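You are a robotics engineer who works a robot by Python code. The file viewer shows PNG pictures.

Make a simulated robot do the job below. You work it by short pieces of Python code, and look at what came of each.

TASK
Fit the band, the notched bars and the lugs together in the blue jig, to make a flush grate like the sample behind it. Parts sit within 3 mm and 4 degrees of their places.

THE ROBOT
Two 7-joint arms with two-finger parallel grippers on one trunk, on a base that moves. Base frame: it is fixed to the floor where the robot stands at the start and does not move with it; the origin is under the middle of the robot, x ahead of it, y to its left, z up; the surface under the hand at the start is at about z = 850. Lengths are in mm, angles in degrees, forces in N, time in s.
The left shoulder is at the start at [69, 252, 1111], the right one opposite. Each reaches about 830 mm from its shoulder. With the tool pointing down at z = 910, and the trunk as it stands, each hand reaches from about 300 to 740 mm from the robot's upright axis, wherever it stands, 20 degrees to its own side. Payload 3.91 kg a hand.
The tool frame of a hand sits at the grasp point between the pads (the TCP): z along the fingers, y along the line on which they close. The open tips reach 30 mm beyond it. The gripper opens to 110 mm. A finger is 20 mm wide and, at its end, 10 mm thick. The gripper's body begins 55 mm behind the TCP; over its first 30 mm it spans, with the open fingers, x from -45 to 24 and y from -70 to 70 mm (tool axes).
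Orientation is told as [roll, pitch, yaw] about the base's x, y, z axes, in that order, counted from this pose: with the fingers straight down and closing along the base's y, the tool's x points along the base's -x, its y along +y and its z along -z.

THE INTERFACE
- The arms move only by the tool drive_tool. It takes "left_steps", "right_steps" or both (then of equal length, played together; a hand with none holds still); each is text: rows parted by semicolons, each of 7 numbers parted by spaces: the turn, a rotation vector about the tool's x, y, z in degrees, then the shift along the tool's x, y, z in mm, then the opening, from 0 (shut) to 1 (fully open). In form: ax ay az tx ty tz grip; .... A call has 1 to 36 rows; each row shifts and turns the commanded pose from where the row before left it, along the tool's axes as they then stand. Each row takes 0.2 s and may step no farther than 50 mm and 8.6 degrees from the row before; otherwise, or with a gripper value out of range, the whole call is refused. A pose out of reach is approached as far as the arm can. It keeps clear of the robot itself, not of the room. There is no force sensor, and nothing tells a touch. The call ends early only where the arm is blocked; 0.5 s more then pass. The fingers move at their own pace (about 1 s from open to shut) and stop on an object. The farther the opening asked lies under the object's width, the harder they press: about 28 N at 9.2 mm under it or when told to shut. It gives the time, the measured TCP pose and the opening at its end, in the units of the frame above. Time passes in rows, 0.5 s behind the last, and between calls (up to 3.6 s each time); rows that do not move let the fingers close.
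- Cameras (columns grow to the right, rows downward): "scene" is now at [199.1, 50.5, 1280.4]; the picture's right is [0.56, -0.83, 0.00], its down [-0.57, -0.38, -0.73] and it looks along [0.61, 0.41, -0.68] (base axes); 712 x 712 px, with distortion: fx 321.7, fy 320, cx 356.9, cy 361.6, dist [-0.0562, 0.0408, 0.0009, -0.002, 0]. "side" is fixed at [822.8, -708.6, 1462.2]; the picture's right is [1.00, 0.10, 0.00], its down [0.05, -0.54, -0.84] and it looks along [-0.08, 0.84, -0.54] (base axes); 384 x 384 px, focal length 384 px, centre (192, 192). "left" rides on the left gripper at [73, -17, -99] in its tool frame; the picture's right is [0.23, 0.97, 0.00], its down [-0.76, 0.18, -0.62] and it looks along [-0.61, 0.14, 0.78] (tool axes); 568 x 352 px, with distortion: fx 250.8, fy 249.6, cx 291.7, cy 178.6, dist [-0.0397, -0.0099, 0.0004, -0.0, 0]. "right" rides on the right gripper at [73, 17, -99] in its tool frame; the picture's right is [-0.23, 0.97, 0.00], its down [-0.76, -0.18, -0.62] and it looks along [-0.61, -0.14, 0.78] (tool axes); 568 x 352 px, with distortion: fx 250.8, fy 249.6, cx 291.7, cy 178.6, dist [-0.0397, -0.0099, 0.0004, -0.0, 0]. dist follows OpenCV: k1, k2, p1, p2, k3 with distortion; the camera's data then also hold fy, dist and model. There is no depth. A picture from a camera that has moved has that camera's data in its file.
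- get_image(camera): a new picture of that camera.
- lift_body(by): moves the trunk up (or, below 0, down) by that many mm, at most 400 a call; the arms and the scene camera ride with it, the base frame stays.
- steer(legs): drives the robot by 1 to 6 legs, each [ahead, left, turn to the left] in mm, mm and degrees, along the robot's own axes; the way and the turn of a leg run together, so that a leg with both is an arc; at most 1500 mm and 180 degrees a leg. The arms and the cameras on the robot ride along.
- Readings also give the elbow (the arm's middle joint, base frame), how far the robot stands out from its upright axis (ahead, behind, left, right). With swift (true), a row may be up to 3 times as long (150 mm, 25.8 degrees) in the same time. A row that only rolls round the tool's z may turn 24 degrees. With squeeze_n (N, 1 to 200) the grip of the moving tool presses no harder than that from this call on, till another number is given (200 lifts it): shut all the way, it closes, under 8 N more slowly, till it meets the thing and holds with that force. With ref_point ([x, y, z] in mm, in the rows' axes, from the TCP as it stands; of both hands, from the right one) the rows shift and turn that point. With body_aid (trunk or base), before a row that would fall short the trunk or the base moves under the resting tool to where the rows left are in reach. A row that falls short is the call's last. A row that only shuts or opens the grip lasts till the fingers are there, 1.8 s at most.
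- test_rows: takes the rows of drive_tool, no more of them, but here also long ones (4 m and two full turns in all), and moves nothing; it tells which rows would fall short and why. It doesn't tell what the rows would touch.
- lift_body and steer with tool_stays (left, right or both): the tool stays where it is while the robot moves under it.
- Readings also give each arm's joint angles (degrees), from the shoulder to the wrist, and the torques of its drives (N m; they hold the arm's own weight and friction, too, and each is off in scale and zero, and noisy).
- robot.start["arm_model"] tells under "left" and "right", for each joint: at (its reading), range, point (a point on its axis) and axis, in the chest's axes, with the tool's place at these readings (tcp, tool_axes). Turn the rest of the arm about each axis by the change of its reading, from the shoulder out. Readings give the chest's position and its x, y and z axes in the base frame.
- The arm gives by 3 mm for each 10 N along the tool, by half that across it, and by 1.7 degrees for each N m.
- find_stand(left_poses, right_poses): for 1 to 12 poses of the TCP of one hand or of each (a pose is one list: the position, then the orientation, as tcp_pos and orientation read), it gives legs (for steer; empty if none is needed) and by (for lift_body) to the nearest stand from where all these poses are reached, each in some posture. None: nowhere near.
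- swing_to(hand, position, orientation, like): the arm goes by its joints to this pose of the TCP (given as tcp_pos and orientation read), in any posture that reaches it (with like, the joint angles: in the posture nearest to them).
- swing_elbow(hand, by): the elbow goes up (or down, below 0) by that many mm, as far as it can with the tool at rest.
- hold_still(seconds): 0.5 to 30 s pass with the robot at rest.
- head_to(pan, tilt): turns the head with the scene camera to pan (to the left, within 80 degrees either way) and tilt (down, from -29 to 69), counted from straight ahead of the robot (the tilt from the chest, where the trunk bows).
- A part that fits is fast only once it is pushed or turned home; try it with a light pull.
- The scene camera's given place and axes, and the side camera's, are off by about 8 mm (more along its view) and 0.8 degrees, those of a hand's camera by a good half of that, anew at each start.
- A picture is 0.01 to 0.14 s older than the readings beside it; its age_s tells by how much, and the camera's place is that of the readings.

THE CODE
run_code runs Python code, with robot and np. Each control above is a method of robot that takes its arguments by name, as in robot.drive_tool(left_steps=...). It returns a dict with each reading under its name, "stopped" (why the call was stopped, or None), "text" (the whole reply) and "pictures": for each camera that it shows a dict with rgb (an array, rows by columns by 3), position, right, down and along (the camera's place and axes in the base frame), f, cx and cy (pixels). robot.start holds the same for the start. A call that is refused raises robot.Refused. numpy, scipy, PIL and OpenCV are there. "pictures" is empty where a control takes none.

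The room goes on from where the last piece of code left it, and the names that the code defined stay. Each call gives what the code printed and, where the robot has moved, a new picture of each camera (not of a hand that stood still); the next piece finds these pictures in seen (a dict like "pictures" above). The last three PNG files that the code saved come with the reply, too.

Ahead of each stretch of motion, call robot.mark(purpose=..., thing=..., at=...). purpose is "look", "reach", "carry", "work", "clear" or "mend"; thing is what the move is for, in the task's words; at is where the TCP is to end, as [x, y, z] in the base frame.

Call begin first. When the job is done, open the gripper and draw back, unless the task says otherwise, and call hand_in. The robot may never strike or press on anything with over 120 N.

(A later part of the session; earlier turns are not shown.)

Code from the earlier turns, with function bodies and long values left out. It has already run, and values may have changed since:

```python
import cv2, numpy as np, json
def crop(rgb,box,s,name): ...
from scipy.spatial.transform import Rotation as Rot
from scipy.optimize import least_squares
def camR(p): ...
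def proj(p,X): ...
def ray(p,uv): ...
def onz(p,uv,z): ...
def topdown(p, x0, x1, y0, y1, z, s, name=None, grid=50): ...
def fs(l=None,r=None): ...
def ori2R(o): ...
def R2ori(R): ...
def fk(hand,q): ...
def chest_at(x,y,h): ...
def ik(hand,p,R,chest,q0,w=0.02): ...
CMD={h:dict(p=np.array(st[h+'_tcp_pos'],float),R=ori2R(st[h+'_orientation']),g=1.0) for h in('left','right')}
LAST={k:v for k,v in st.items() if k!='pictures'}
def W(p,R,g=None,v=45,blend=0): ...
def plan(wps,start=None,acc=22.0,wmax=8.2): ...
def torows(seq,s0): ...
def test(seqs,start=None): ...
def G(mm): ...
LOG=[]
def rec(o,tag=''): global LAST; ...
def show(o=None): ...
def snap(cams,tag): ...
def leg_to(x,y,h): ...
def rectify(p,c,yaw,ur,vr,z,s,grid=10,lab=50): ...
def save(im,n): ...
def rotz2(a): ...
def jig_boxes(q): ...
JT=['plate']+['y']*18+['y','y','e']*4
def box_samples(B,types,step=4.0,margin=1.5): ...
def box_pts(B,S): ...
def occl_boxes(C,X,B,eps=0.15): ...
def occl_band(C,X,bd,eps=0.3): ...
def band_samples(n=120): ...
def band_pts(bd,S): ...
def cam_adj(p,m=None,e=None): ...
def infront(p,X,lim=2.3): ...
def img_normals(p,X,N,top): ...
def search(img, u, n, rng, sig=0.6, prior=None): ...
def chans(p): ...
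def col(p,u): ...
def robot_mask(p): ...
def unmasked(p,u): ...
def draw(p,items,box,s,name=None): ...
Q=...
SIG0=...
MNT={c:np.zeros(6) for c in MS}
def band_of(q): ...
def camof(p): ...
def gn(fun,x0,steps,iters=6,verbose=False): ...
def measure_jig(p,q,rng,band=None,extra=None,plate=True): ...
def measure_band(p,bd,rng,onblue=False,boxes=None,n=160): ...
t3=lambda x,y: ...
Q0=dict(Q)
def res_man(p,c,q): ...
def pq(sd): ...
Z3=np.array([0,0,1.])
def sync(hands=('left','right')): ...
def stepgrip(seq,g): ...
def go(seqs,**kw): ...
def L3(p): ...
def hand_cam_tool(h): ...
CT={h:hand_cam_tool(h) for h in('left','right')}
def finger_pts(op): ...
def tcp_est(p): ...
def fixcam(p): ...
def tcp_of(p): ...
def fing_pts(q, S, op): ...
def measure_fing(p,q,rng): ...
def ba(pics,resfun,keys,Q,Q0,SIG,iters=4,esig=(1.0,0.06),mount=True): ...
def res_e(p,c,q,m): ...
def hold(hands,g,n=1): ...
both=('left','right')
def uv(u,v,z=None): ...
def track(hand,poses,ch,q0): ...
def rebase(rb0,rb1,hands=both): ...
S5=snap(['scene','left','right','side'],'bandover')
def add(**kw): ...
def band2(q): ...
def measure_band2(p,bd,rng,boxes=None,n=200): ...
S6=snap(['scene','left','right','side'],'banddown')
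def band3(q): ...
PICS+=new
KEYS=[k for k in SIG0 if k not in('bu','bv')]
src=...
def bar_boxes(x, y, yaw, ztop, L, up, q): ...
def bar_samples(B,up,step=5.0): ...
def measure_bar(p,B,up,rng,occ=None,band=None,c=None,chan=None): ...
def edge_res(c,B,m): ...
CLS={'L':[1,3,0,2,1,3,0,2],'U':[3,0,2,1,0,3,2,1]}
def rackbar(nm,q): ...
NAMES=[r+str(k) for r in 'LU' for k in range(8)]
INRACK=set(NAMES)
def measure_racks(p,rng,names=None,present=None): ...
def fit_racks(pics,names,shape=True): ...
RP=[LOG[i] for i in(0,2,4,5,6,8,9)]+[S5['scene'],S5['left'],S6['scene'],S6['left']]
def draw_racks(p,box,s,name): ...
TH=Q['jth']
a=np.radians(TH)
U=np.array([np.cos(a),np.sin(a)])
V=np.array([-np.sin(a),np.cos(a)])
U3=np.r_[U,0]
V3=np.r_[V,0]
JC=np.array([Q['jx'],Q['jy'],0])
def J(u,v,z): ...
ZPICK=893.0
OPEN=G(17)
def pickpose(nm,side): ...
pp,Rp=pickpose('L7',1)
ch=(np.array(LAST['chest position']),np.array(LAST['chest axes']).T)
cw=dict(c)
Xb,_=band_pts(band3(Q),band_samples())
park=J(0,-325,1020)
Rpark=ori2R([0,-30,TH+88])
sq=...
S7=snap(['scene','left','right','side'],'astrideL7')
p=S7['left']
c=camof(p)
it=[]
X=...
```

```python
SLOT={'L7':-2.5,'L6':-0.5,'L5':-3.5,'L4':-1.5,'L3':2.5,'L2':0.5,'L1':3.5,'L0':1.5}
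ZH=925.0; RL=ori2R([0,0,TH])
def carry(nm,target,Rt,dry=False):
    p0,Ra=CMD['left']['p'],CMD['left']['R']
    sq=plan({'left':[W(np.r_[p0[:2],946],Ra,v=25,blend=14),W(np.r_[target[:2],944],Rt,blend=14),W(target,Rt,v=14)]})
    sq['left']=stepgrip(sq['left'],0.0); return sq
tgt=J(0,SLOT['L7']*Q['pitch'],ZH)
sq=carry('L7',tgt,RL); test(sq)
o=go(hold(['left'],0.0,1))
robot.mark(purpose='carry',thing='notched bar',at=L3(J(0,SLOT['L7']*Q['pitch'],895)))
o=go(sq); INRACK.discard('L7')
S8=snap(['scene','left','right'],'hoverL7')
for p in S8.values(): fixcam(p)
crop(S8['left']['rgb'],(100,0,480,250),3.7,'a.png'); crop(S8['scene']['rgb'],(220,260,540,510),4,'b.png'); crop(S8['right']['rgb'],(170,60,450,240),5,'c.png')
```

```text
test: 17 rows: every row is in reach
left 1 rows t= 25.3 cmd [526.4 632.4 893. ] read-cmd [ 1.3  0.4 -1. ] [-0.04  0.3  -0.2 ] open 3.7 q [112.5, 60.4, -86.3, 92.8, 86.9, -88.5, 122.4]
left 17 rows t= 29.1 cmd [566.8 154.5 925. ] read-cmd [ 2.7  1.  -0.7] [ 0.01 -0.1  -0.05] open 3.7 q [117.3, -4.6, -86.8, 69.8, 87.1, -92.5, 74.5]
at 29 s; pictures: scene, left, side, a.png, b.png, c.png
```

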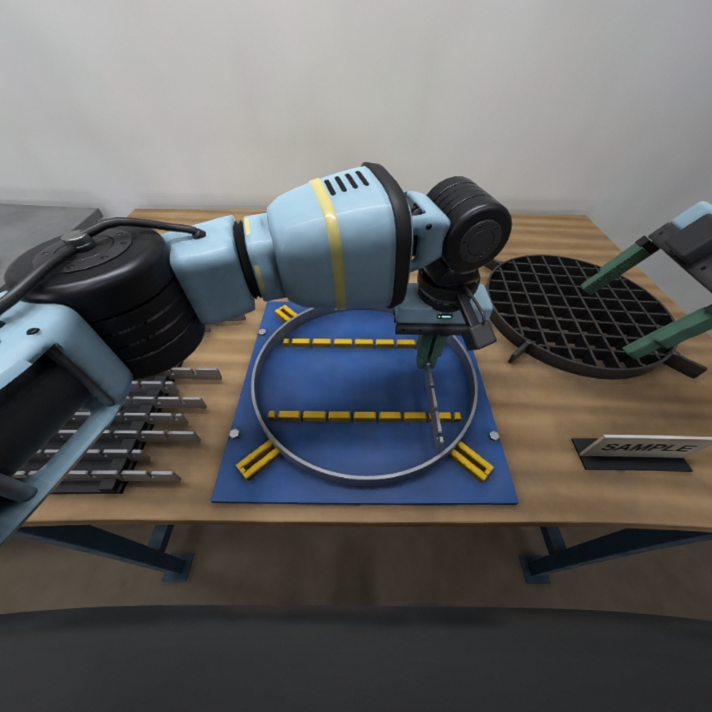

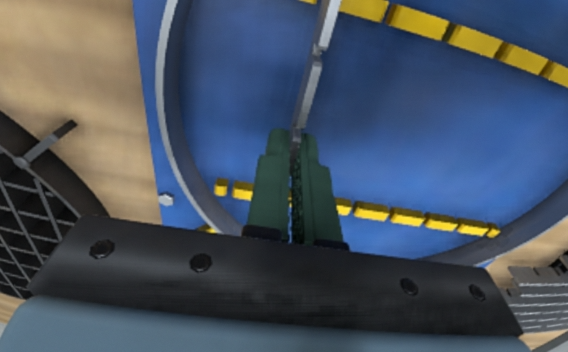

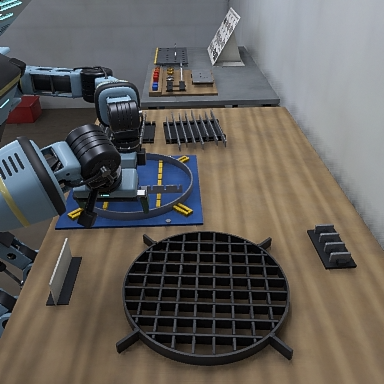

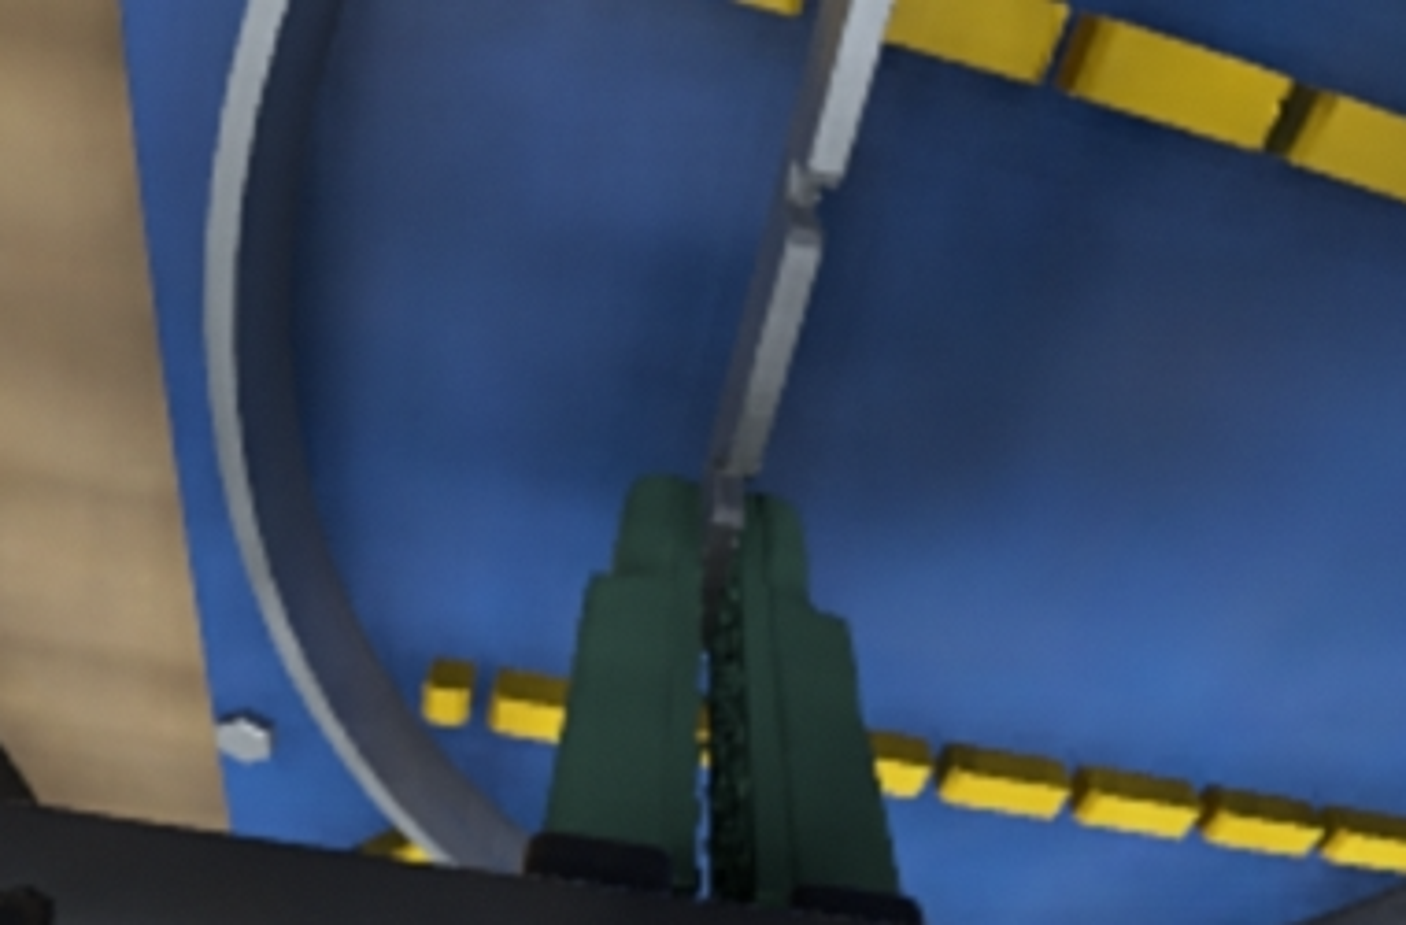

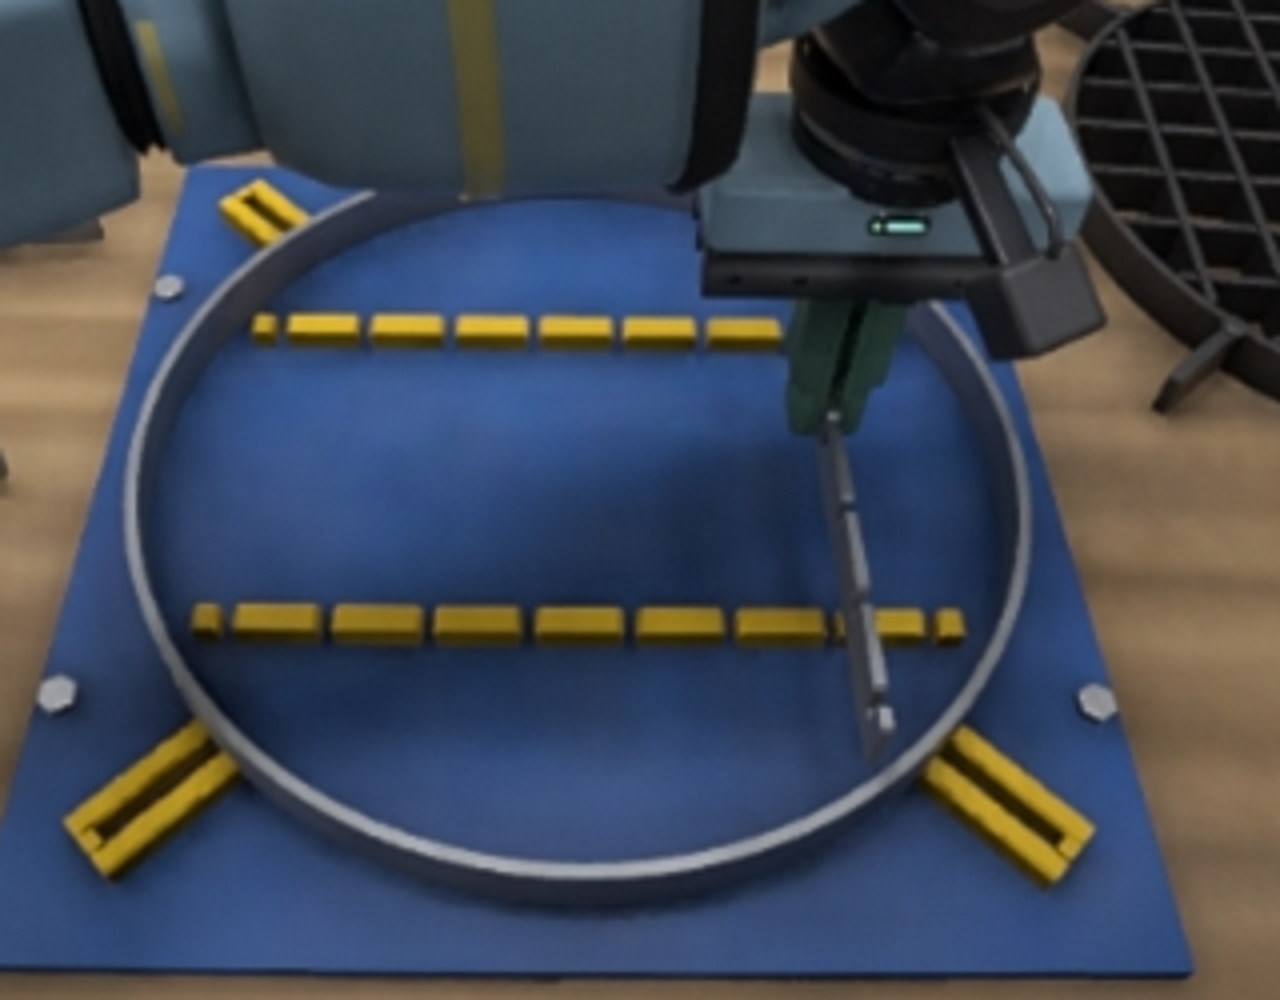

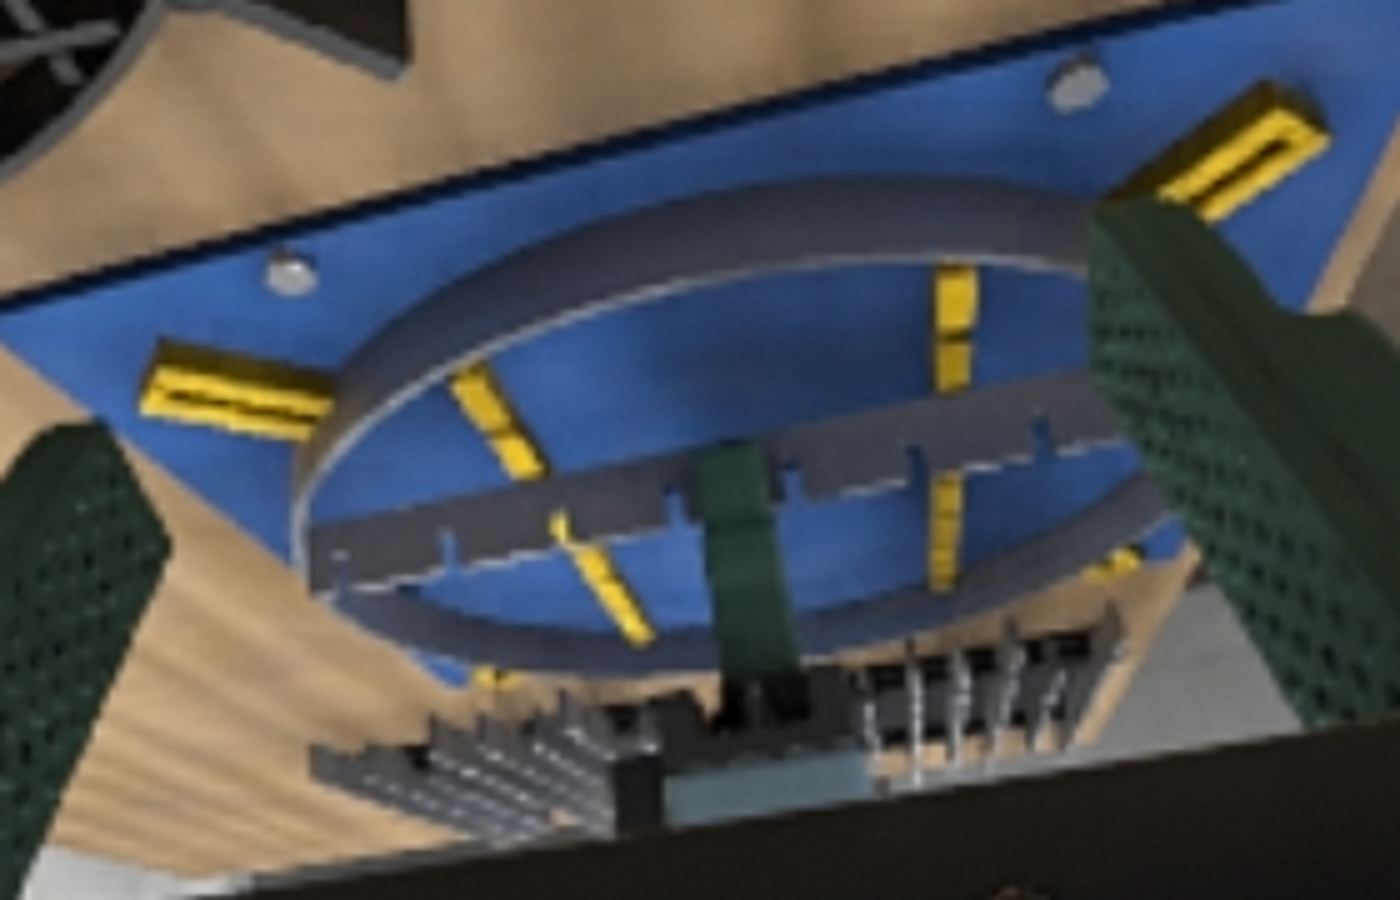

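```python
src=r'''
def cam_in(c,t,R):
    o=dict(c); o['position']=R.T@(c['position']-t); o['right'],o['down'],o['along']=camR(c)@R; return o
GRIPB=lambda op:np.array([[0,s*(op/2+8),0,11.5,9.5,-60,31.5] for s in(-1,1)]+[[-10,0,0,38,76,-150,-52],[62,0,0,45,45,-175,-72]],float)
def occl_robot(p,X,c=None):
    c=c or camof(p); C=c['position']; r=p['read']; hit=np.zeros(len(X),bool)
    cp=np.array(r['chest position']); cR=np.array(r['chest axes']).T; d=X-C; dn=np.linalg.norm(d,axis=1); du=d/dn[:,None]
    for h in('left','right'):
        if h==p['cam']: continue
        pts=fk(h,r[h+'_joint angles'])[2]@cR.T+cp
        for a,b,rad in((pts[1],pts[3],78),(pts[3],pts[5],78),(pts[5],pts[6],62)):
            for t in np.linspace(0,1,9):
                s=a*(1-t)+b*t-C; al=du@s; hit|=(al>0)&(al<dn)&(s@s-al**2<rad**2)
        t=np.array(r[h+'_tcp_pos']); R=ori2R(r[h+'_orientation'])
        hit|=occl_boxes(R.T@(C-t),(X-t)@R,GRIPB(r[h+'_opening']),0)
    return hit
def keep(m,ok): return tuple(x[ok] for x in m)
def drop_hidden(p,m,X):
    return keep(m,~occl_robot(p,X)) if len(m[0]) else m
CHF=1.3
def held_edges(L,up,q,Cb):
    # samples in the bar's frame (origin at the top's middle): point, tangent, inward, kind
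    p=q['pitch']; w=2.0; nw=5.0; ns=[(k-3.5)*p for k in range(8)]
    if L<230: ns=ns[1:-1]
    e=[-L/2]+[v for n in ns for v in(n-nw/2,n+nw/2)]+[L/2]; teeth=list(zip(e[::2],e[1::2])); E=[]; sb=np.sign(Cb[1])
    def line(a,b,y,z,inw,kind,step=2.5):
        for t in np.linspace(a,b,max(1,int((b-a)/step))): E.append([t,y,z,1,0,0,*inw,kind])
    for a,b in(teeth if up else [(-L/2,L/2)]):
        if b-a>8:
            line(a+3,b-3,sb*w,0,(0,-sb,0),0); line(a+3,b-3,-sb*w,0,(0,sb,0),1)
    for a,b in([(-L/2,L/2)] if up else teeth):
        if b-a>8: line(a+3,b-3,sb*w,-25,(0,0,1),2)
    for a,b in(teeth if up else [(-L/2,L/2)]):
        for x,s in((a+CHF,1),(b-CHF,-1)):
            for y in(-.8,0,.8): E.append([x,y,0,0,1,0,s,0,0,3])
    zs=(-3,-5,-7,-9) if up else (-16,-18,-20,-22)
    for a,b in teeth:
        for x,s in((a,1),(b,-1)):
            face=(Cb[0]-x)*(-s)>0
            for z in(zs if abs(x)<L/2-1 else (-4,-7,-10,-13,-16,-19,-22)): E.append([x,(-sb if face else sb)*w,z,0,0,1,s,0,0,4])
    return np.array(E,float)
def grey(p):
    ch=chans(p)
    if 'grey' not in ch:
        from scipy.ndimage import spline_filter
        f=p['rgb'].astype(float); ch['nRB']=ch['BR']; ch['grey']=1
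    return ch
def measure_held(p,t,R,L,up,rng,occ=None,band=None,robot_occ=True):
    c=camof(p); cb=cam_in(c,t,R); E=held_edges(L,up,Q,cb['position']); X=E[:,:3]; Xw=X@R.T+t
    Bb=bar_boxes(0,0,0,0,L,up,dict(Q,bw=4.0,nw=5.0))
    ok=infront(cb,X)&~occl_boxes(cb['position'],X,Bb,0.25)
    if occ is not None and len(occ): ok&=~occl_boxes(c['position'],Xw,occ,-0.4)
    if band is not None: ok&=~occl_band(c['position'],Xw,band,-0.4)
    if robot_occ: ok&=~occl_robot(p,Xw,c)
    u=proj(cb,X); ok&=unmasked(p,u); E,X,u=E[ok],X[ok],u[ok]
    if len(E)==0: return E,u,u
    tt=proj(cb,X+.1*E[:,3:6])-u; tl=np.linalg.norm(tt,axis=1)/.1; tt/=tl[:,None]*.1; n=np.c_[tt[:,1],-tt[:,0]]
    inw=((proj(cb,X+.1*E[:,6:9])-u)*n).sum(1)/.1; n*=-np.sign(inw)[:,None]; inw=np.abs(inw); k=E[:,9]
    co=col(p,u+(1.5+0.4*rng)*n); blue=co[:,2]>co[:,0]*1.5; yel=co[:,0]>co[:,2]*2; wood=(co[:,0]>co[:,2]*1.2)&~yel
    ch=chans(p); off=np.zeros(len(E)); sr=np.zeros(len(E)); topw=inw*4>1.6
    sets=(((k==0)&topw&~yel,'Y'),((k==1)&blue,'R'),((k==1)&(yel|wood)&topw,'B'),((k==1)&~blue&~yel&~wood&topw,'Y'),((k==3)&(inw>0.5),'Y'),
          ((k==2)&blue&(inw*25>4),'RB'),((k==2)&(yel|wood)&(inw*25>4),'nR'),((k==4)&blue&(tl*12>3)&(inw*5>2),'RB'),((k==4)&(yel|wood)&(tl*12>3)&(inw*5>2),'nR'))
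    for m,kk in sets:
        if m.any(): off[m],sr[m]=search(ch[kk],u[m],n[m],rng)
    good=sr>np.where(k==3,6,4)
    return E[good],(u+off[:,None]*n)[good],n[good]
def pose6(x): return np.array(x[:3]),Rot.from_euler('ZYX',x[3:6],degrees=True).as_matrix()
def fit_bar(pics,x0,sig,L,up,rngs=(3,2,1.5),occ=None,band=None,xp=None):
    x=np.array(x0,float); xp=np.array(x0 if xp is None else xp,float); cs=[camof(p) for p in pics]; Rp=pose6(xp)[1]
    for rng in rngs:
        t,R=pose6(x); ms=[measure_held(p,t,R,L,up,rng,occ,band) for p in pics]
        def f(x):
            t,R=pose6(x); r=[((proj(c,m[0][:,:3]@R.T+t)-m[1])*m[2]).sum(1)/np.where(m[0][:,9]>=2,0.7,0.5) for c,m in zip(cs,ms) if len(m[0])]
            return np.concatenate(r+[np.zeros(0)])
        for it in range(5):
            r=f(x); Jm=np.stack([(f(x+1e-3*np.eye(6)[k])-r)/1e-3 for k in range(6)],1); w=0.3/(1+r*r)
            A=np.eye(6); A[:3,:3]=Rp.T; A=A/np.array(sig)[:,None]
            H=Jm.T@(Jm*w[:,None])+A.T@A; x=x-np.linalg.solve(H,Jm.T@(r*w)+A.T@A@(x-xp))
    C=np.linalg.inv(H); C[:3,:3]=Rp.T@C[:3,:3]@Rp
    return x,np.sqrt(np.diag(C)),ms
def bandJ(q): return [q['b4x'],q['b4y'],q['bRo']-q['bt'],q['bRo'],q['zp'],q['zp']+q['bh']]
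def measure_scene(p,rng,occ=None):
    fixcam(p); p['bandf']=bandJ
    if p['cam']=='scene' and 'polys' not in p: p['polys']=[[[0,600],[712,600],[712,712],[0,712]]]
    m=measure_jig(p,Q,rng,band=bandJ(Q),extra=occ); p['mj']=drop_hidden(p,m,box_pts(jig_boxes(Q),m[0])[0])
    bx=jig_boxes(Q)[1:]
    m=measure_band2(p,bandJ(Q),rng,boxes=bx if occ is None else np.vstack([bx,occ]),n=260); p['mb']=drop_hidden(p,m,band_pts(bandJ(Q),m[0])[0])
def fullbox(x,L,pad=0): return np.array([[x[0],x[1],x[3],L/2+pad,2+pad,x[2]-25-pad,x[2]+pad]])
def jigrel(x): d=np.array(x[:2])-[Q['jx'],Q['jy']]; return np.r_[d@rotz2(Q['jth']),x[2]-Q['zp']-25,(x[3]-Q['jth']+45)%90-45,x[4],x[5]]
def show_fit(p,x,m,box,s,name=None):
    c=camof(p); t,R=pose6(x); it=[]
    if 'mj' in p: it+=[(proj(c,box_pts(jig_boxes(Q),p['mj'][0])[0]),(0,255,0)),(p['mj'][1],(255,0,0))]
    if 'mb' in p: it+=[(proj(c,band_pts(bandJ(Q),p['mb'][0])[0]),(0,255,0)),(p['mb'][1],(255,0,0))]
    if len(m[0]): it+=[(proj(c,m[0][:,:3]@R.T+t),(0,255,255)),(m[1],(255,0,255))]
    return draw(p,it,box,s,name)
'''
open('lib5.py','w').write(src); exec(src)
add(b4x=(554.8,3),b4y=(243.4,3))
GK=[k for k in KEYS]+['b4x','b4y']
tt,Rr=S8['left']['tcp']; x0=np.r_[tt[:2],tt[2]-11.5,R2ori(Rr)[2],0,0]
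new=[S7['scene'],S7['right'],S8['scene'],S8['left'],S8['right']]; PICS+=new
for rng in (3,2,1.5):
    for p in new: measure_scene(p,rng,fullbox(x0,Q['L2'],1) if p['tag']=='hoverL7' else None)
    sd,stats,sda=ba(PICS,res_e,GK,Q,Q0,SIG0,iters=2)
pq(sd); print(stats[-5:],MNT); print([p['e'].round(2) for p in new])
tt,Rr=tcp_of(S8['left']); print('tcp-cmd',tt-CMD['left']['p'],R2ori(Rr))
x0=np.r_[tt[:2],tt[2]-11.5,R2ori(Rr)[2],0,0]
for ps in ([S8['left']],[S8['scene']],[S8['right']],[S8['left'],S8['scene'],S8['right']]):
    x,s_,ms=fit_bar(ps,x0,[2,1,0.7,0.3,0.5,0.5],Q['L2'],True,band=bandJ(Q)); print(jigrel(x),s_,[len(m[0]) for m in ms])
print('prior',jigrel(x0),'slot',-2.5*Q['pitch'])
show_fit(S8['left'],x,ms[0],(130,0,510,250),3.7,'a.png'); show_fit(S8['scene'],x,ms[1],(370,330,490,470),7,'b.png'); show_fit(S8['right'],x,ms[2],(200,80,420,210),6,'c.png');
```

```text
{'jx': (554.36, 0.32), 'jy': (243.3, 0.24), 'jth': (7.85, 0.04), 'zp': (858.08, 0.56), 'zt': (850.11, 0.59), 'ph': (189.14, 0.15), 'pitch': (35.86, 0.04), 'co': (72.03, 0.06), 'cw': (10.34, 0.06), 'chh': (9.96, 0.07), 'slot': (5.34, 0.11), 'ce': (9.11, 0.19), 'r0': (170.67, 0.19), 'r1': (221.91, 0.2), 'pw': (8.76, 0.08), 'pg': (7.14, 0.12), 'phh': (10.38, 0.09), 'pe': (5.71, 0.21), 'bx': (956.93, 0.45), 'by': (288.1, 0.29), 'bRo': (170.05, 0.14), 'bt': (4.56, 0.05), 'bh': (24.87, 0.08), 'fd': (1.01, 0.16), 'ft': (29.89, 0.6), 'fw': (9.73, 0.1), 'b2x': (554.33, 0.38), 'b2y': (242.77, 0.26), 'b2z': (897.36, 0.64), 'b2a': (0.0, 0.0), 'b2b': (0.0, 0.0), 'b3x': (554.75, 0.37), 'b3y': (243.36, 0.26), 'b3z': (857.41, 0.65), 'b3a': (0.0, 0.0), 'b3b': (0.0, 0.0), 'b4x': (554.4, 0.33), 'b4y': (243.24, 0.25)}
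[(1302, 0.2), (966, 0.39), (729, 0.21), (404, 0.36), (772, 0.38)] {'scene': array([-10.3 ,   6.45,  -0.94,  -0.26,   0.19,  -0.72]), 'side': array([-0.65, -0.32,  4.22, -0.16, -0.33,  0.41]), 'left': array([ 0.48, -3.05,  1.25, -0.49, -0.02,  0.37]), 'right': array([ 2.36,  0.69,  3.73, -0.48,  0.25, -0.24])}
[array([-0.13, -0.1 ,  0.39, -0.  ,  0.02, -0.  ]), array([ 0.26,  0.29, -0.22,  0.01, -0.02,  0.02]), array([ 0.05, -0.11,  0.11, -0.  ,  0.02, -0.  ]), array([-0.32, -0.64,  0.04, -0.04,  0.04, -0.02]), array([ 0.17, -0.  , -0.2 ,  0.03, -0.04,  0.02])]
tcp-cmd [ 1.85 -0.18 -0.61] [-0.01 -0.05  7.75]
[  1.76 -90.07  29.91  -0.1   -0.02  -0.11] [0.24 0.19 0.64 0.18 0.48 0.3 ] [70]
[  1.17 -90.58  29.81  -0.09  -0.06  -0.03] [0.68 0.4  0.67 0.22 0.45 0.42] [114]
[  1.28 -90.08  30.4   -0.06  -0.2   -0.1 ] [0.27 0.71 0.37 0.28 0.19 0.49] [193]
[  1.47 -90.07  30.5    0.04  -0.12  -0.16] [0.15 0.14 0.19 0.12 0.13 0.28] [70, 113, 194]
prior [  1.98 -90.09  29.8   -0.1    0.     0.  ] slot -89.65486153788146
at 29 s; pictures: a.png, b.png, c.png
```

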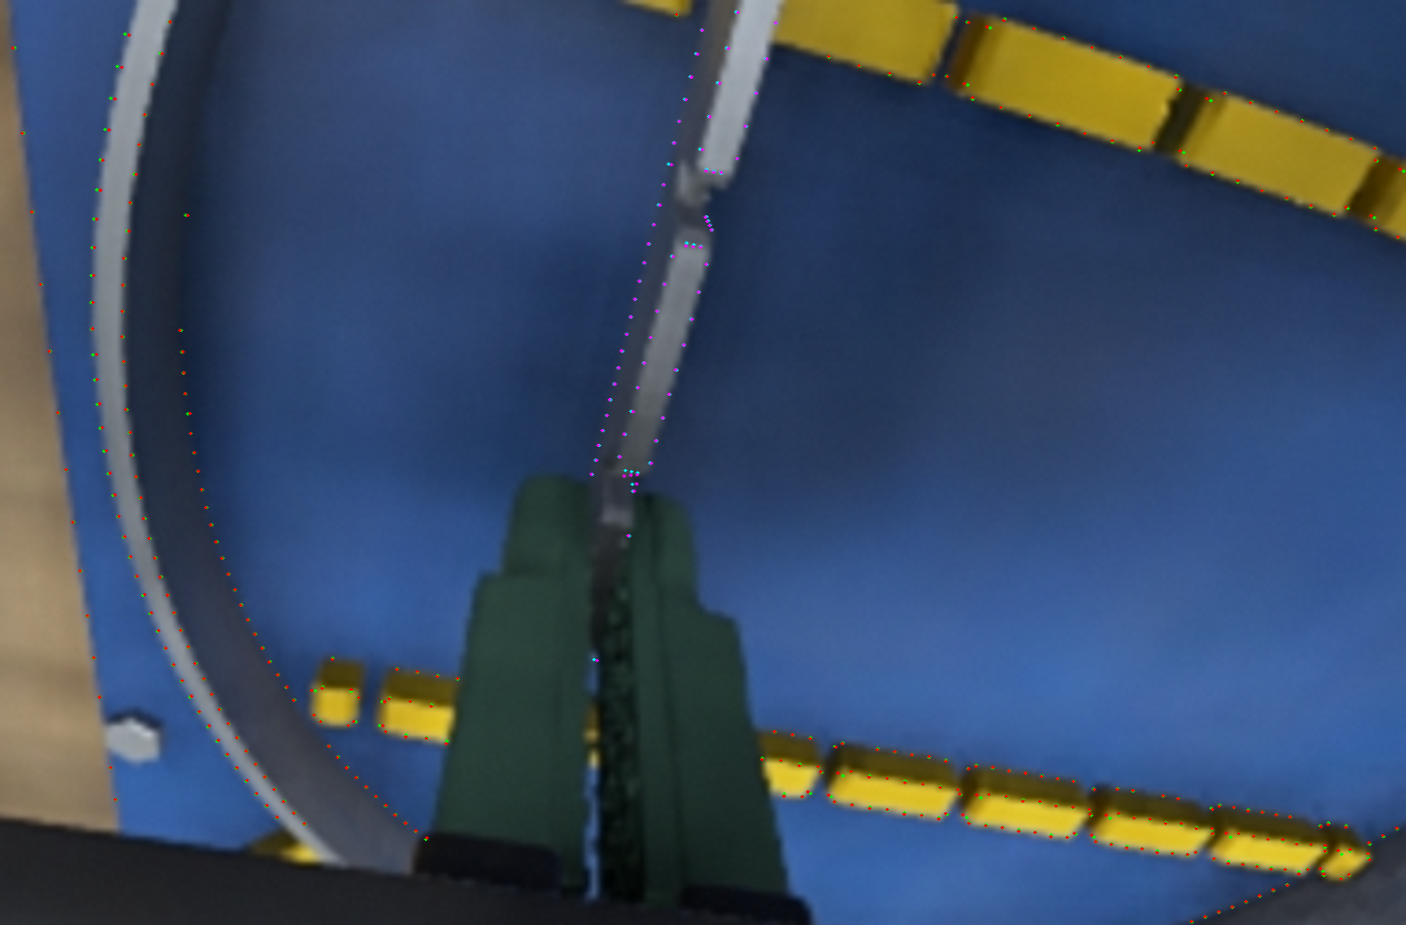

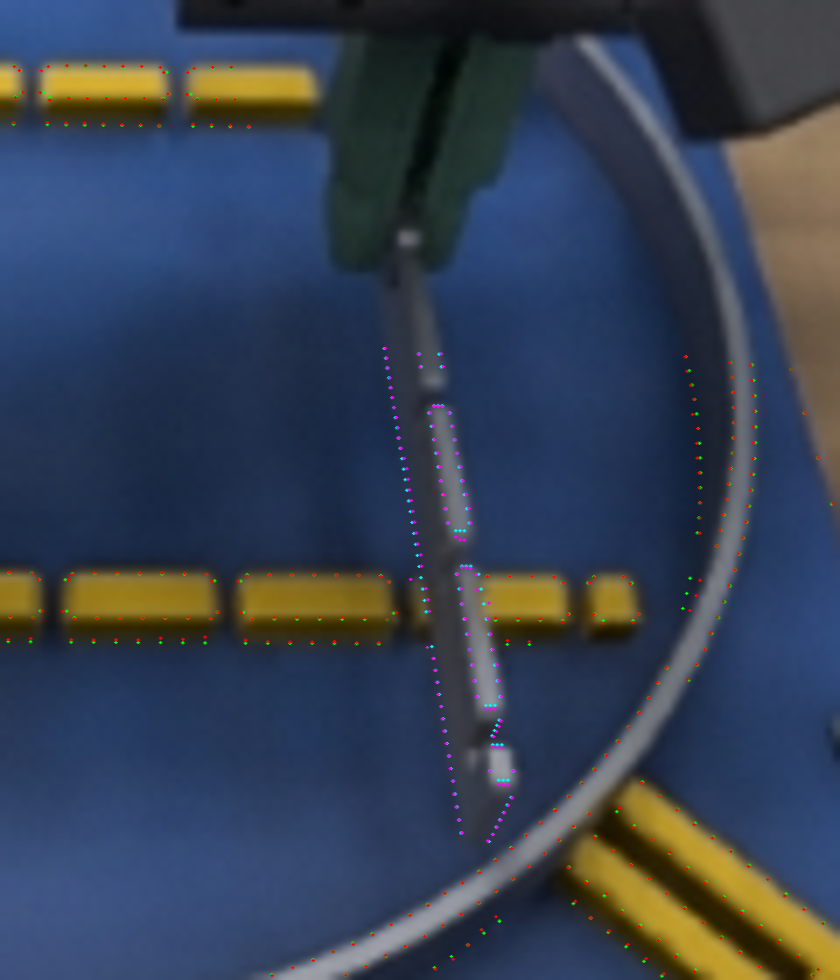

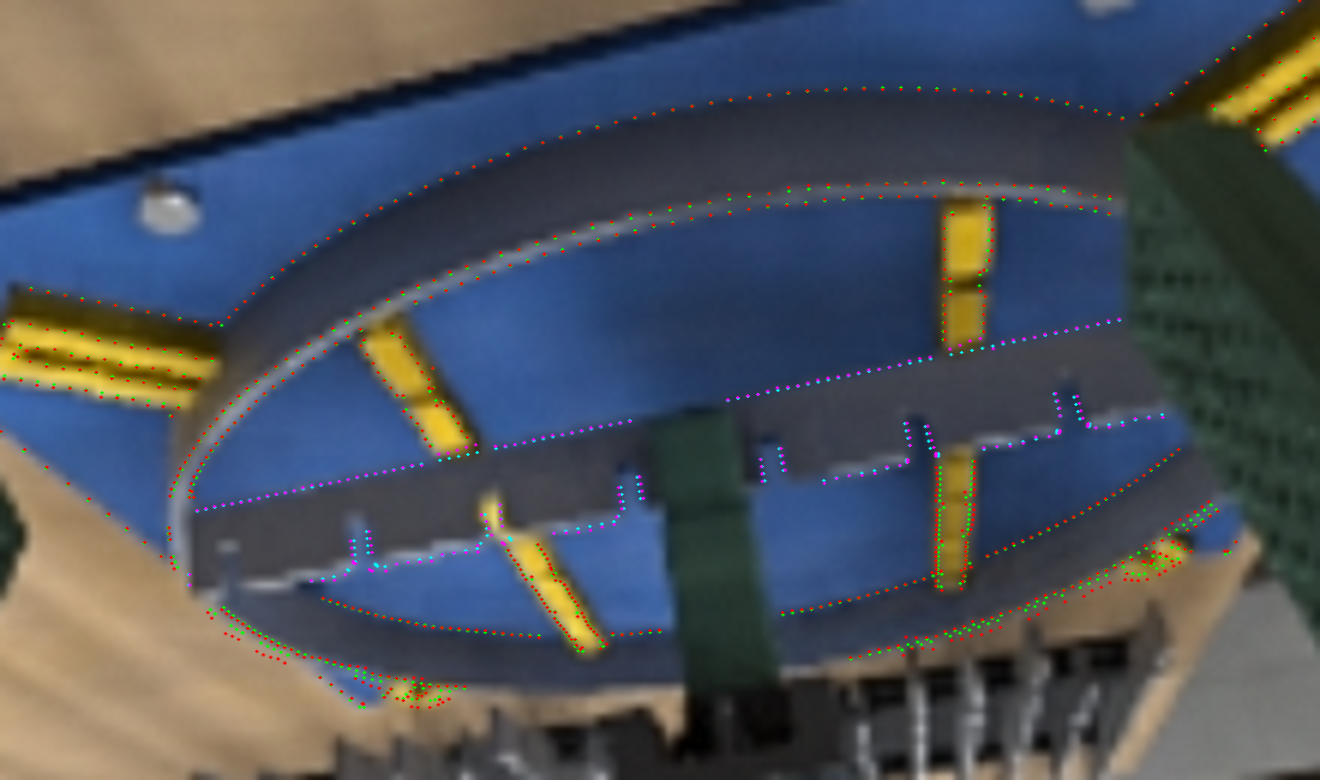

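```python
def seat(x,tu,tv,over=0.5,hand='left',slow=6,dyaw=None):
    r=jigrel(x); p0,Ra=CMD[hand]['p'],CMD[hand]['R']
    Uj=np.r_[rotz2(Q['jth'])[:,0],0]; Vj=np.r_[rotz2(Q['jth'])[:,1],0]
    d=(tu-r[0])*Uj+(tv-r[1])*Vj; dy=-r[3] if dyaw is None else dyaw
    Rn=Rot.from_euler('z',dy,degrees=True).as_matrix()@Ra
    seq=[(p0+d-1.0*Z3,Rn,0.0)]
    s2=plan({hand:[W(p0+d-(r[2]+over)*Z3,Rn,v=slow)]},start={hand:dict(p=seq[0][0],R=Rn,g=0.0)},acc=6)[hand]
    return {hand:seq+stepgrip(s2,0.0)}
o=go(seat(x,0,-2.5*Q['pitch'],dyaw=0.03))
S9=snap(['scene','left','right'],'downL7')
xe=np.r_[J(0,-2.5*Q['pitch'],883.1),Q['jth'],0,0]
def locate(pics,occ,rngs=(2.5,1.5)):
    for rng in rngs:
        for p in pics: measure_scene(p,rng,occ)
        _,stats,_=ba(pics,res_e,['b4x','b4y'],Q,dict(Q),dict(b4x=0.15,b4y=0.15),iters=2,mount=False)
    return stats
ps=[S9['left'],S9['scene'],S9['right']]
print(locate(ps,fullbox(xe,Q['L2'],1)))
tt,Rr=tcp_of(S9['left']); print('tcp-cmd',tt-CMD['left']['p'],R2ori(Rr))
x,s_,ms=fit_bar(ps,xe,[2,1,2,0.3,0.5,0.5],Q['L2'],True,band=bandJ(Q),occ=jig_boxes(Q)[1:]); print(jigrel(x),s_)
show_fit(S9['left'],x,ms[0],(130,0,510,250),3.7,'a.png'); show_fit(S9['right'],x,ms[2],(200,80,420,210),6,'c.png');
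```

```text
left 7 rows t= 30.8 cmd [565.3 154.7 894. ] read-cmd [1.7 0.6 0.3] [ 0.01 -0.1  -0.08] open 3.7 q [114.3, -4.5, -88.3, 70.2, 84.8, -90.4, 74.7]
[(297, 0.42), (574, 0.21), (710, 0.37)]
tcp-cmd [ 1.42 -0.56 -0.09] [-0.   -0.12  7.77]
[ -0.29 -89.99   0.14  -0.04  -0.03  -0.04] [0.16 0.16 0.24 0.14 0.15 0.39]
at 31 s; pictures: scene, left, side, a.png, c.png
```

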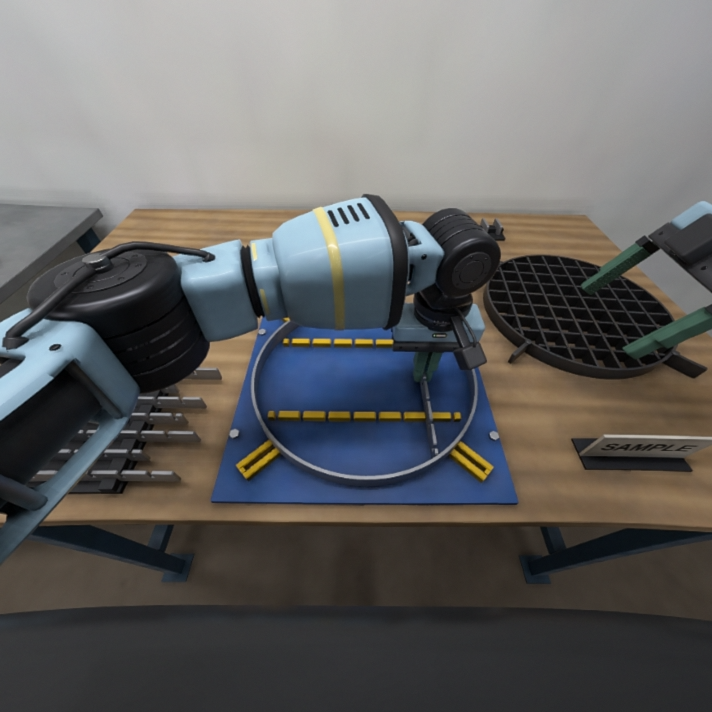

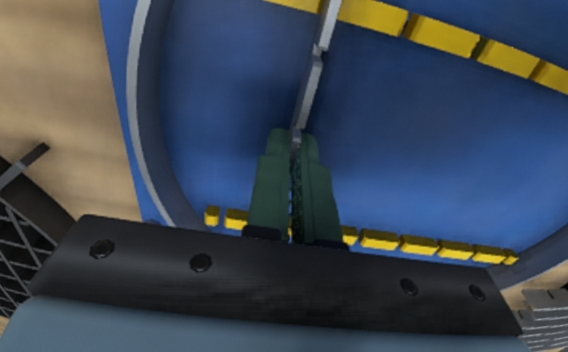

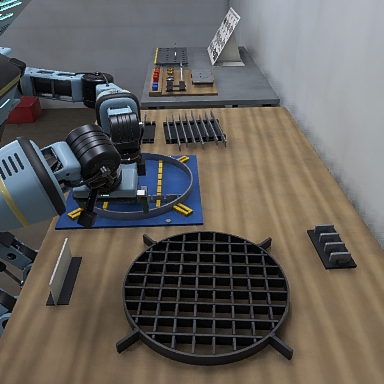

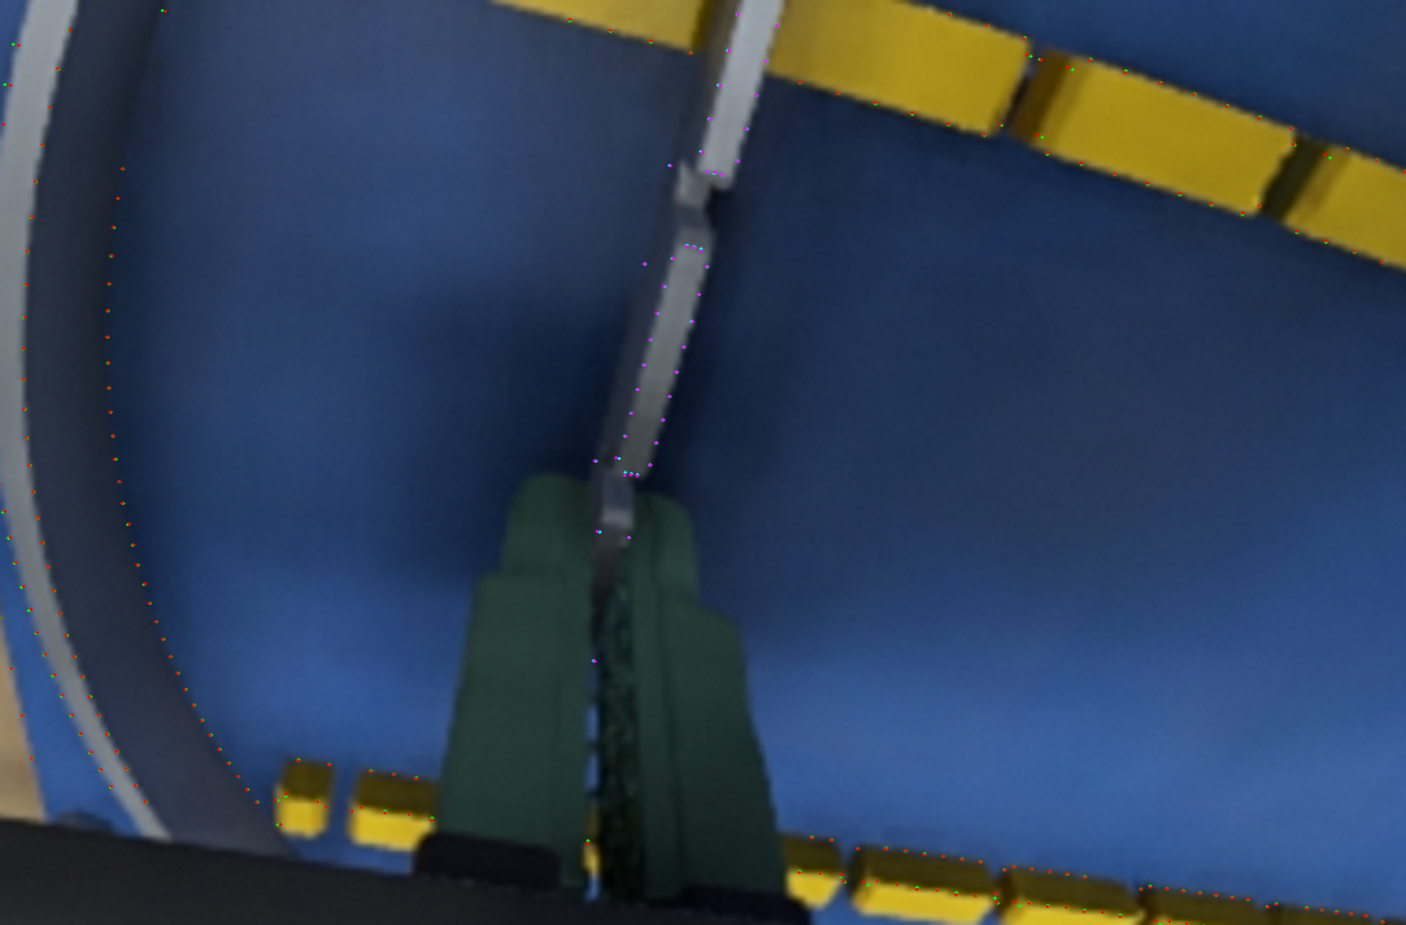

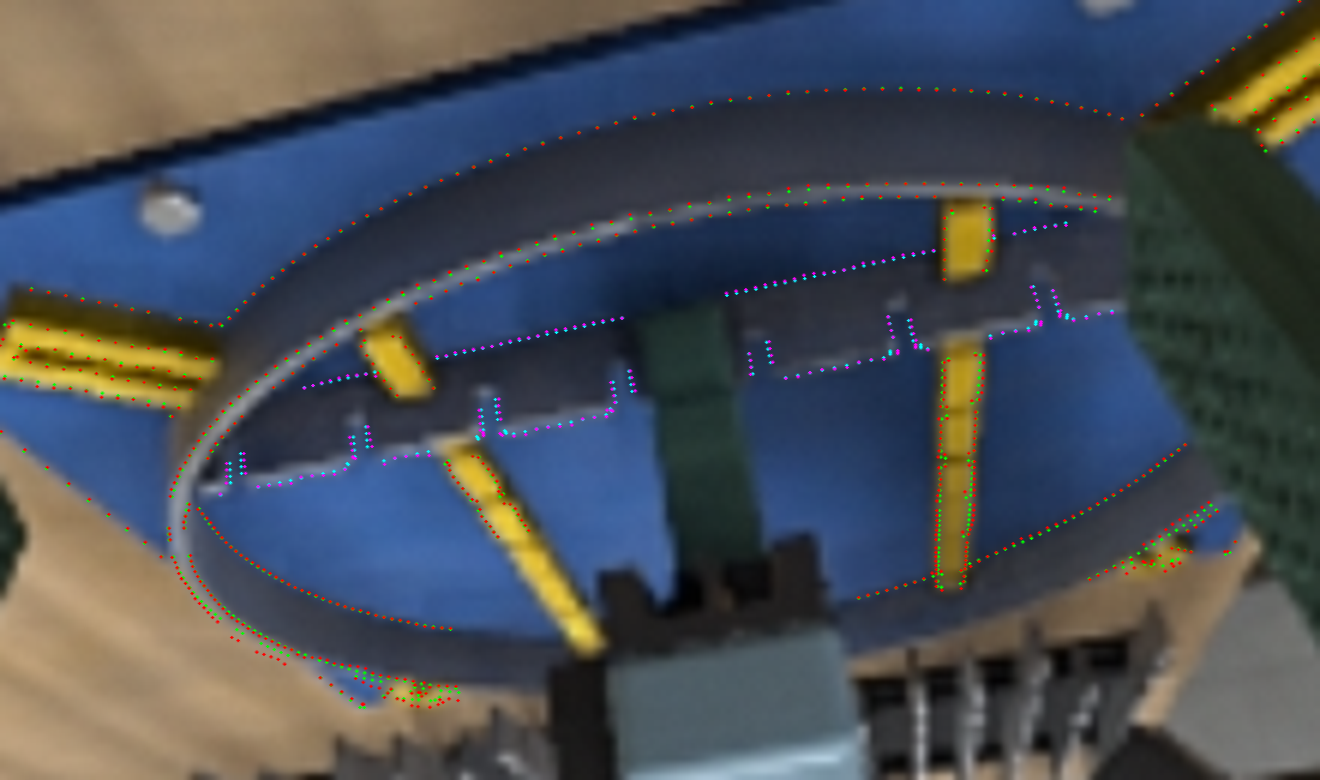

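```python
PLACED={'L7':x.copy()}
def blen(nm): return Q['L%d'%CLS[nm[0]][int(nm[1])]]
def occ_placed(extra=None):
    b=[]
    for nm,xx in PLACED.items():
        b.append(fullbox(xx,blen(nm),0.3))
    if extra is not None: b.append(extra)
    return np.vstack(b) if b else None
CMD['left']['p']=CMD['left']['p']+[1.1,-0.1,0]
def ok_rows(sq):
    o=robot.test_rows(**{h+'_steps':torows(sq[h][:36],CMD[h]) for h in sq})
    if 'every row is in reach' not in o['text']: raise RuntimeError(o['text'])
def reach_bar(nm,side,release=True):
    pp,Rp=pickpose(nm,side); p0,Ra=CMD['left']['p'],CMD['left']['R']
    sq=plan({'left':[W(np.r_[p0[:2],942],Ra,v=28,blend=14),W(pp+48*Z3,Rp,blend=14),W(pp,Rp,v=15)]})
    sq['left']=stepgrip(sq['left'],OPEN); ok_rows(sq)
    if release:
        robot.mark(purpose='clear',thing='notched bar',at=L3(np.r_[p0[:2],942])); o=go(hold(['left'],OPEN,1))
    robot.mark(purpose='reach',thing='notched bar',at=L3(pp)); o=go(sq)
    if o['stopped']: raise RuntimeError('stopped')
    p=snap(['left'],'astride'+nm)['left']; fixcam(p); tt,Rr=tcp_of(p)
    x0=np.r_[Q[nm+'x'],Q[nm+'y'],Q['rz'],R2ori(Rp)[2],0,0]
    xx,s_,ms=fit_bar([p],x0,[1.5,1.5,0.3,0.3,0.1,0.5],blen(nm),nm[0]=='L',rngs=(4,2.5,1.5))
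    inh=Rr.T@(xx[:3]-tt); print(nm,'bar in tool',inh,'yaw',round(xx[3]-R2ori(Rr)[2],2),'sd',s_[:2],len(ms[0][0]))
    if abs(inh[1])>2.5 or abs(inh[0])>3: raise RuntimeError('not centred')
    return inh,p
def carry_bar(nm,tu,tv,yaw):
    Rt=ori2R([0,0,TH+yaw]); sq=carry(nm,J(tu,tv,ZH),Rt); sq['left']=hold(['left'],0.0,1)['left']+sq['left']; ok_rows(sq)
    robot.mark(purpose='carry',thing='notched bar',at=L3(J(tu,tv,895))); o=go(sq); INRACK.discard(nm)
    if o['stopped'] or not 2.5<o['left_opening']<5.5: raise RuntimeError('grip')
def look_bar(nm,tag,inh,sz=0.7,cams=('left','scene','right')):
    S=snap(cams,tag+nm); ps=[S[c] for c in cams]
    for p in ps: fixcam(p)
    def prior():
        tt,Rr=tcp_of(ps[0]); e=R2ori(Rr); return np.r_[tt+Rr@[inh[0],0,inh[2]],e[2],e[1],e[0]]
    st_=locate(ps,occ_placed(fullbox(prior(),blen(nm),1)))
    occ=jig_boxes(Q)[1:]; occ=np.vstack([occ,occ_placed()]) if PLACED else occ
    x,s_,ms=fit_bar(ps,prior(),[1.0,0.5,sz,0.25,0.5,0.5],blen(nm),nm[0]=='L',band=bandJ(Q),occ=occ)
    print(tag,nm,'rel',jigrel(x),'sd',s_,'prior',jigrel(prior()),st_,[len(m[0]) for m in ms],'tcp-cmd',tcp_of(ps[0])[0]-CMD['left']['p'])
    return x,ps,ms
def lower_bar(nm):
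    inh,p=reach_bar(nm,1); tv=SLOT[nm]*Q['pitch']
    carry_bar(nm,0,tv,0)
    x,ps,ms=look_bar(nm,'hover',inh); r=jigrel(x)
    if abs(r[0])>3.5 or abs(r[1]-tv)>3 or abs(r[3])>0.8 or abs(r[4])>0.8 or not 27<r[2]<33: raise RuntimeError('odd hover')
    o=go(seat(x,0,tv))
    x,ps,ms=look_bar(nm,'down',inh,1.5); r=jigrel(x); PLACED[nm]=x.copy()
    show_fit(ps[0],x,ms[0],(130,0,510,250),3,'a.png'); show_fit(ps[2],x,ms[2],(200,80,420,210),5,'c.png')
    if abs(r[0])>1.2 or abs(r[1]-tv)>1 or abs(r[2])>1 or abs(r[4])>0.5: raise RuntimeError('not seated')
lower_bar('L6')
```

```text
left 1 rows t= 31.6 cmd [566.4 154.6 894. ] read-cmd [-1.1  0.4  0.7] [ 0.03 -0.2  -0.08] open 16.7 q [114.3, -4.4, -88.3, 70.5, 84.7, -90.4, 74.9]
left 18 rows t= 35.6 cmd [499.6 628.8 893. ] read-cmd [ 1.   1.1 -0.5] [ 0.1   0.01 -0.17] open 16.7 q [110.3, 64.4, -84.2, 99.6, 86.0, -88.9, 125.1]
L6 bar in tool [ 0.35  1.15 11.19] yaw 0.06 sd [0.24 0.09] 75
left 18 rows t= 40.4 cmd [557.  225.6 925. ] read-cmd [-0.6  1.6 -0.8] [-0.23  0.17  0.05] open 3.7 q [115.8, 8.3, -85.7, 83.8, 86.8, -93.3, 75.5]
hover L6 rel [ -0.56 -17.58  31.2    0.17   0.23  -0.16] sd [0.15 0.13 0.23 0.1  0.15 0.29] prior [ -0.07 -17.63  29.31   0.04   0.19  -0.27] [(417, 0.3), (834, 0.2), (682, 0.39)] [72, 78, 166] tcp-cmd [ 0.1   0.35 -1.42]
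left 8 rows t= 42.3 cmd [557.6 225.3 893.3] read-cmd [ 0.4  0.5 -0.8] [0.   0.   0.02] open 3.7 q [114.6, 8.1, -88.5, 83.5, 85.5, -90.3, 75.4]
down L6 rel [ -0.32 -18.42   0.84  -0.08   0.01  -0.1 ] sd [0.16 0.14 0.23 0.11 0.13 0.47] prior [  0.32 -18.31  -1.79  -0.14   0.01  -0.01] [(247, 0.29), (740, 0.17), (772, 0.4)] [47, 74, 217] tcp-cmd [-0.05 -0.05 -0.82]
at 42 s; pictures: scene, left, side, a.png, c.png
```

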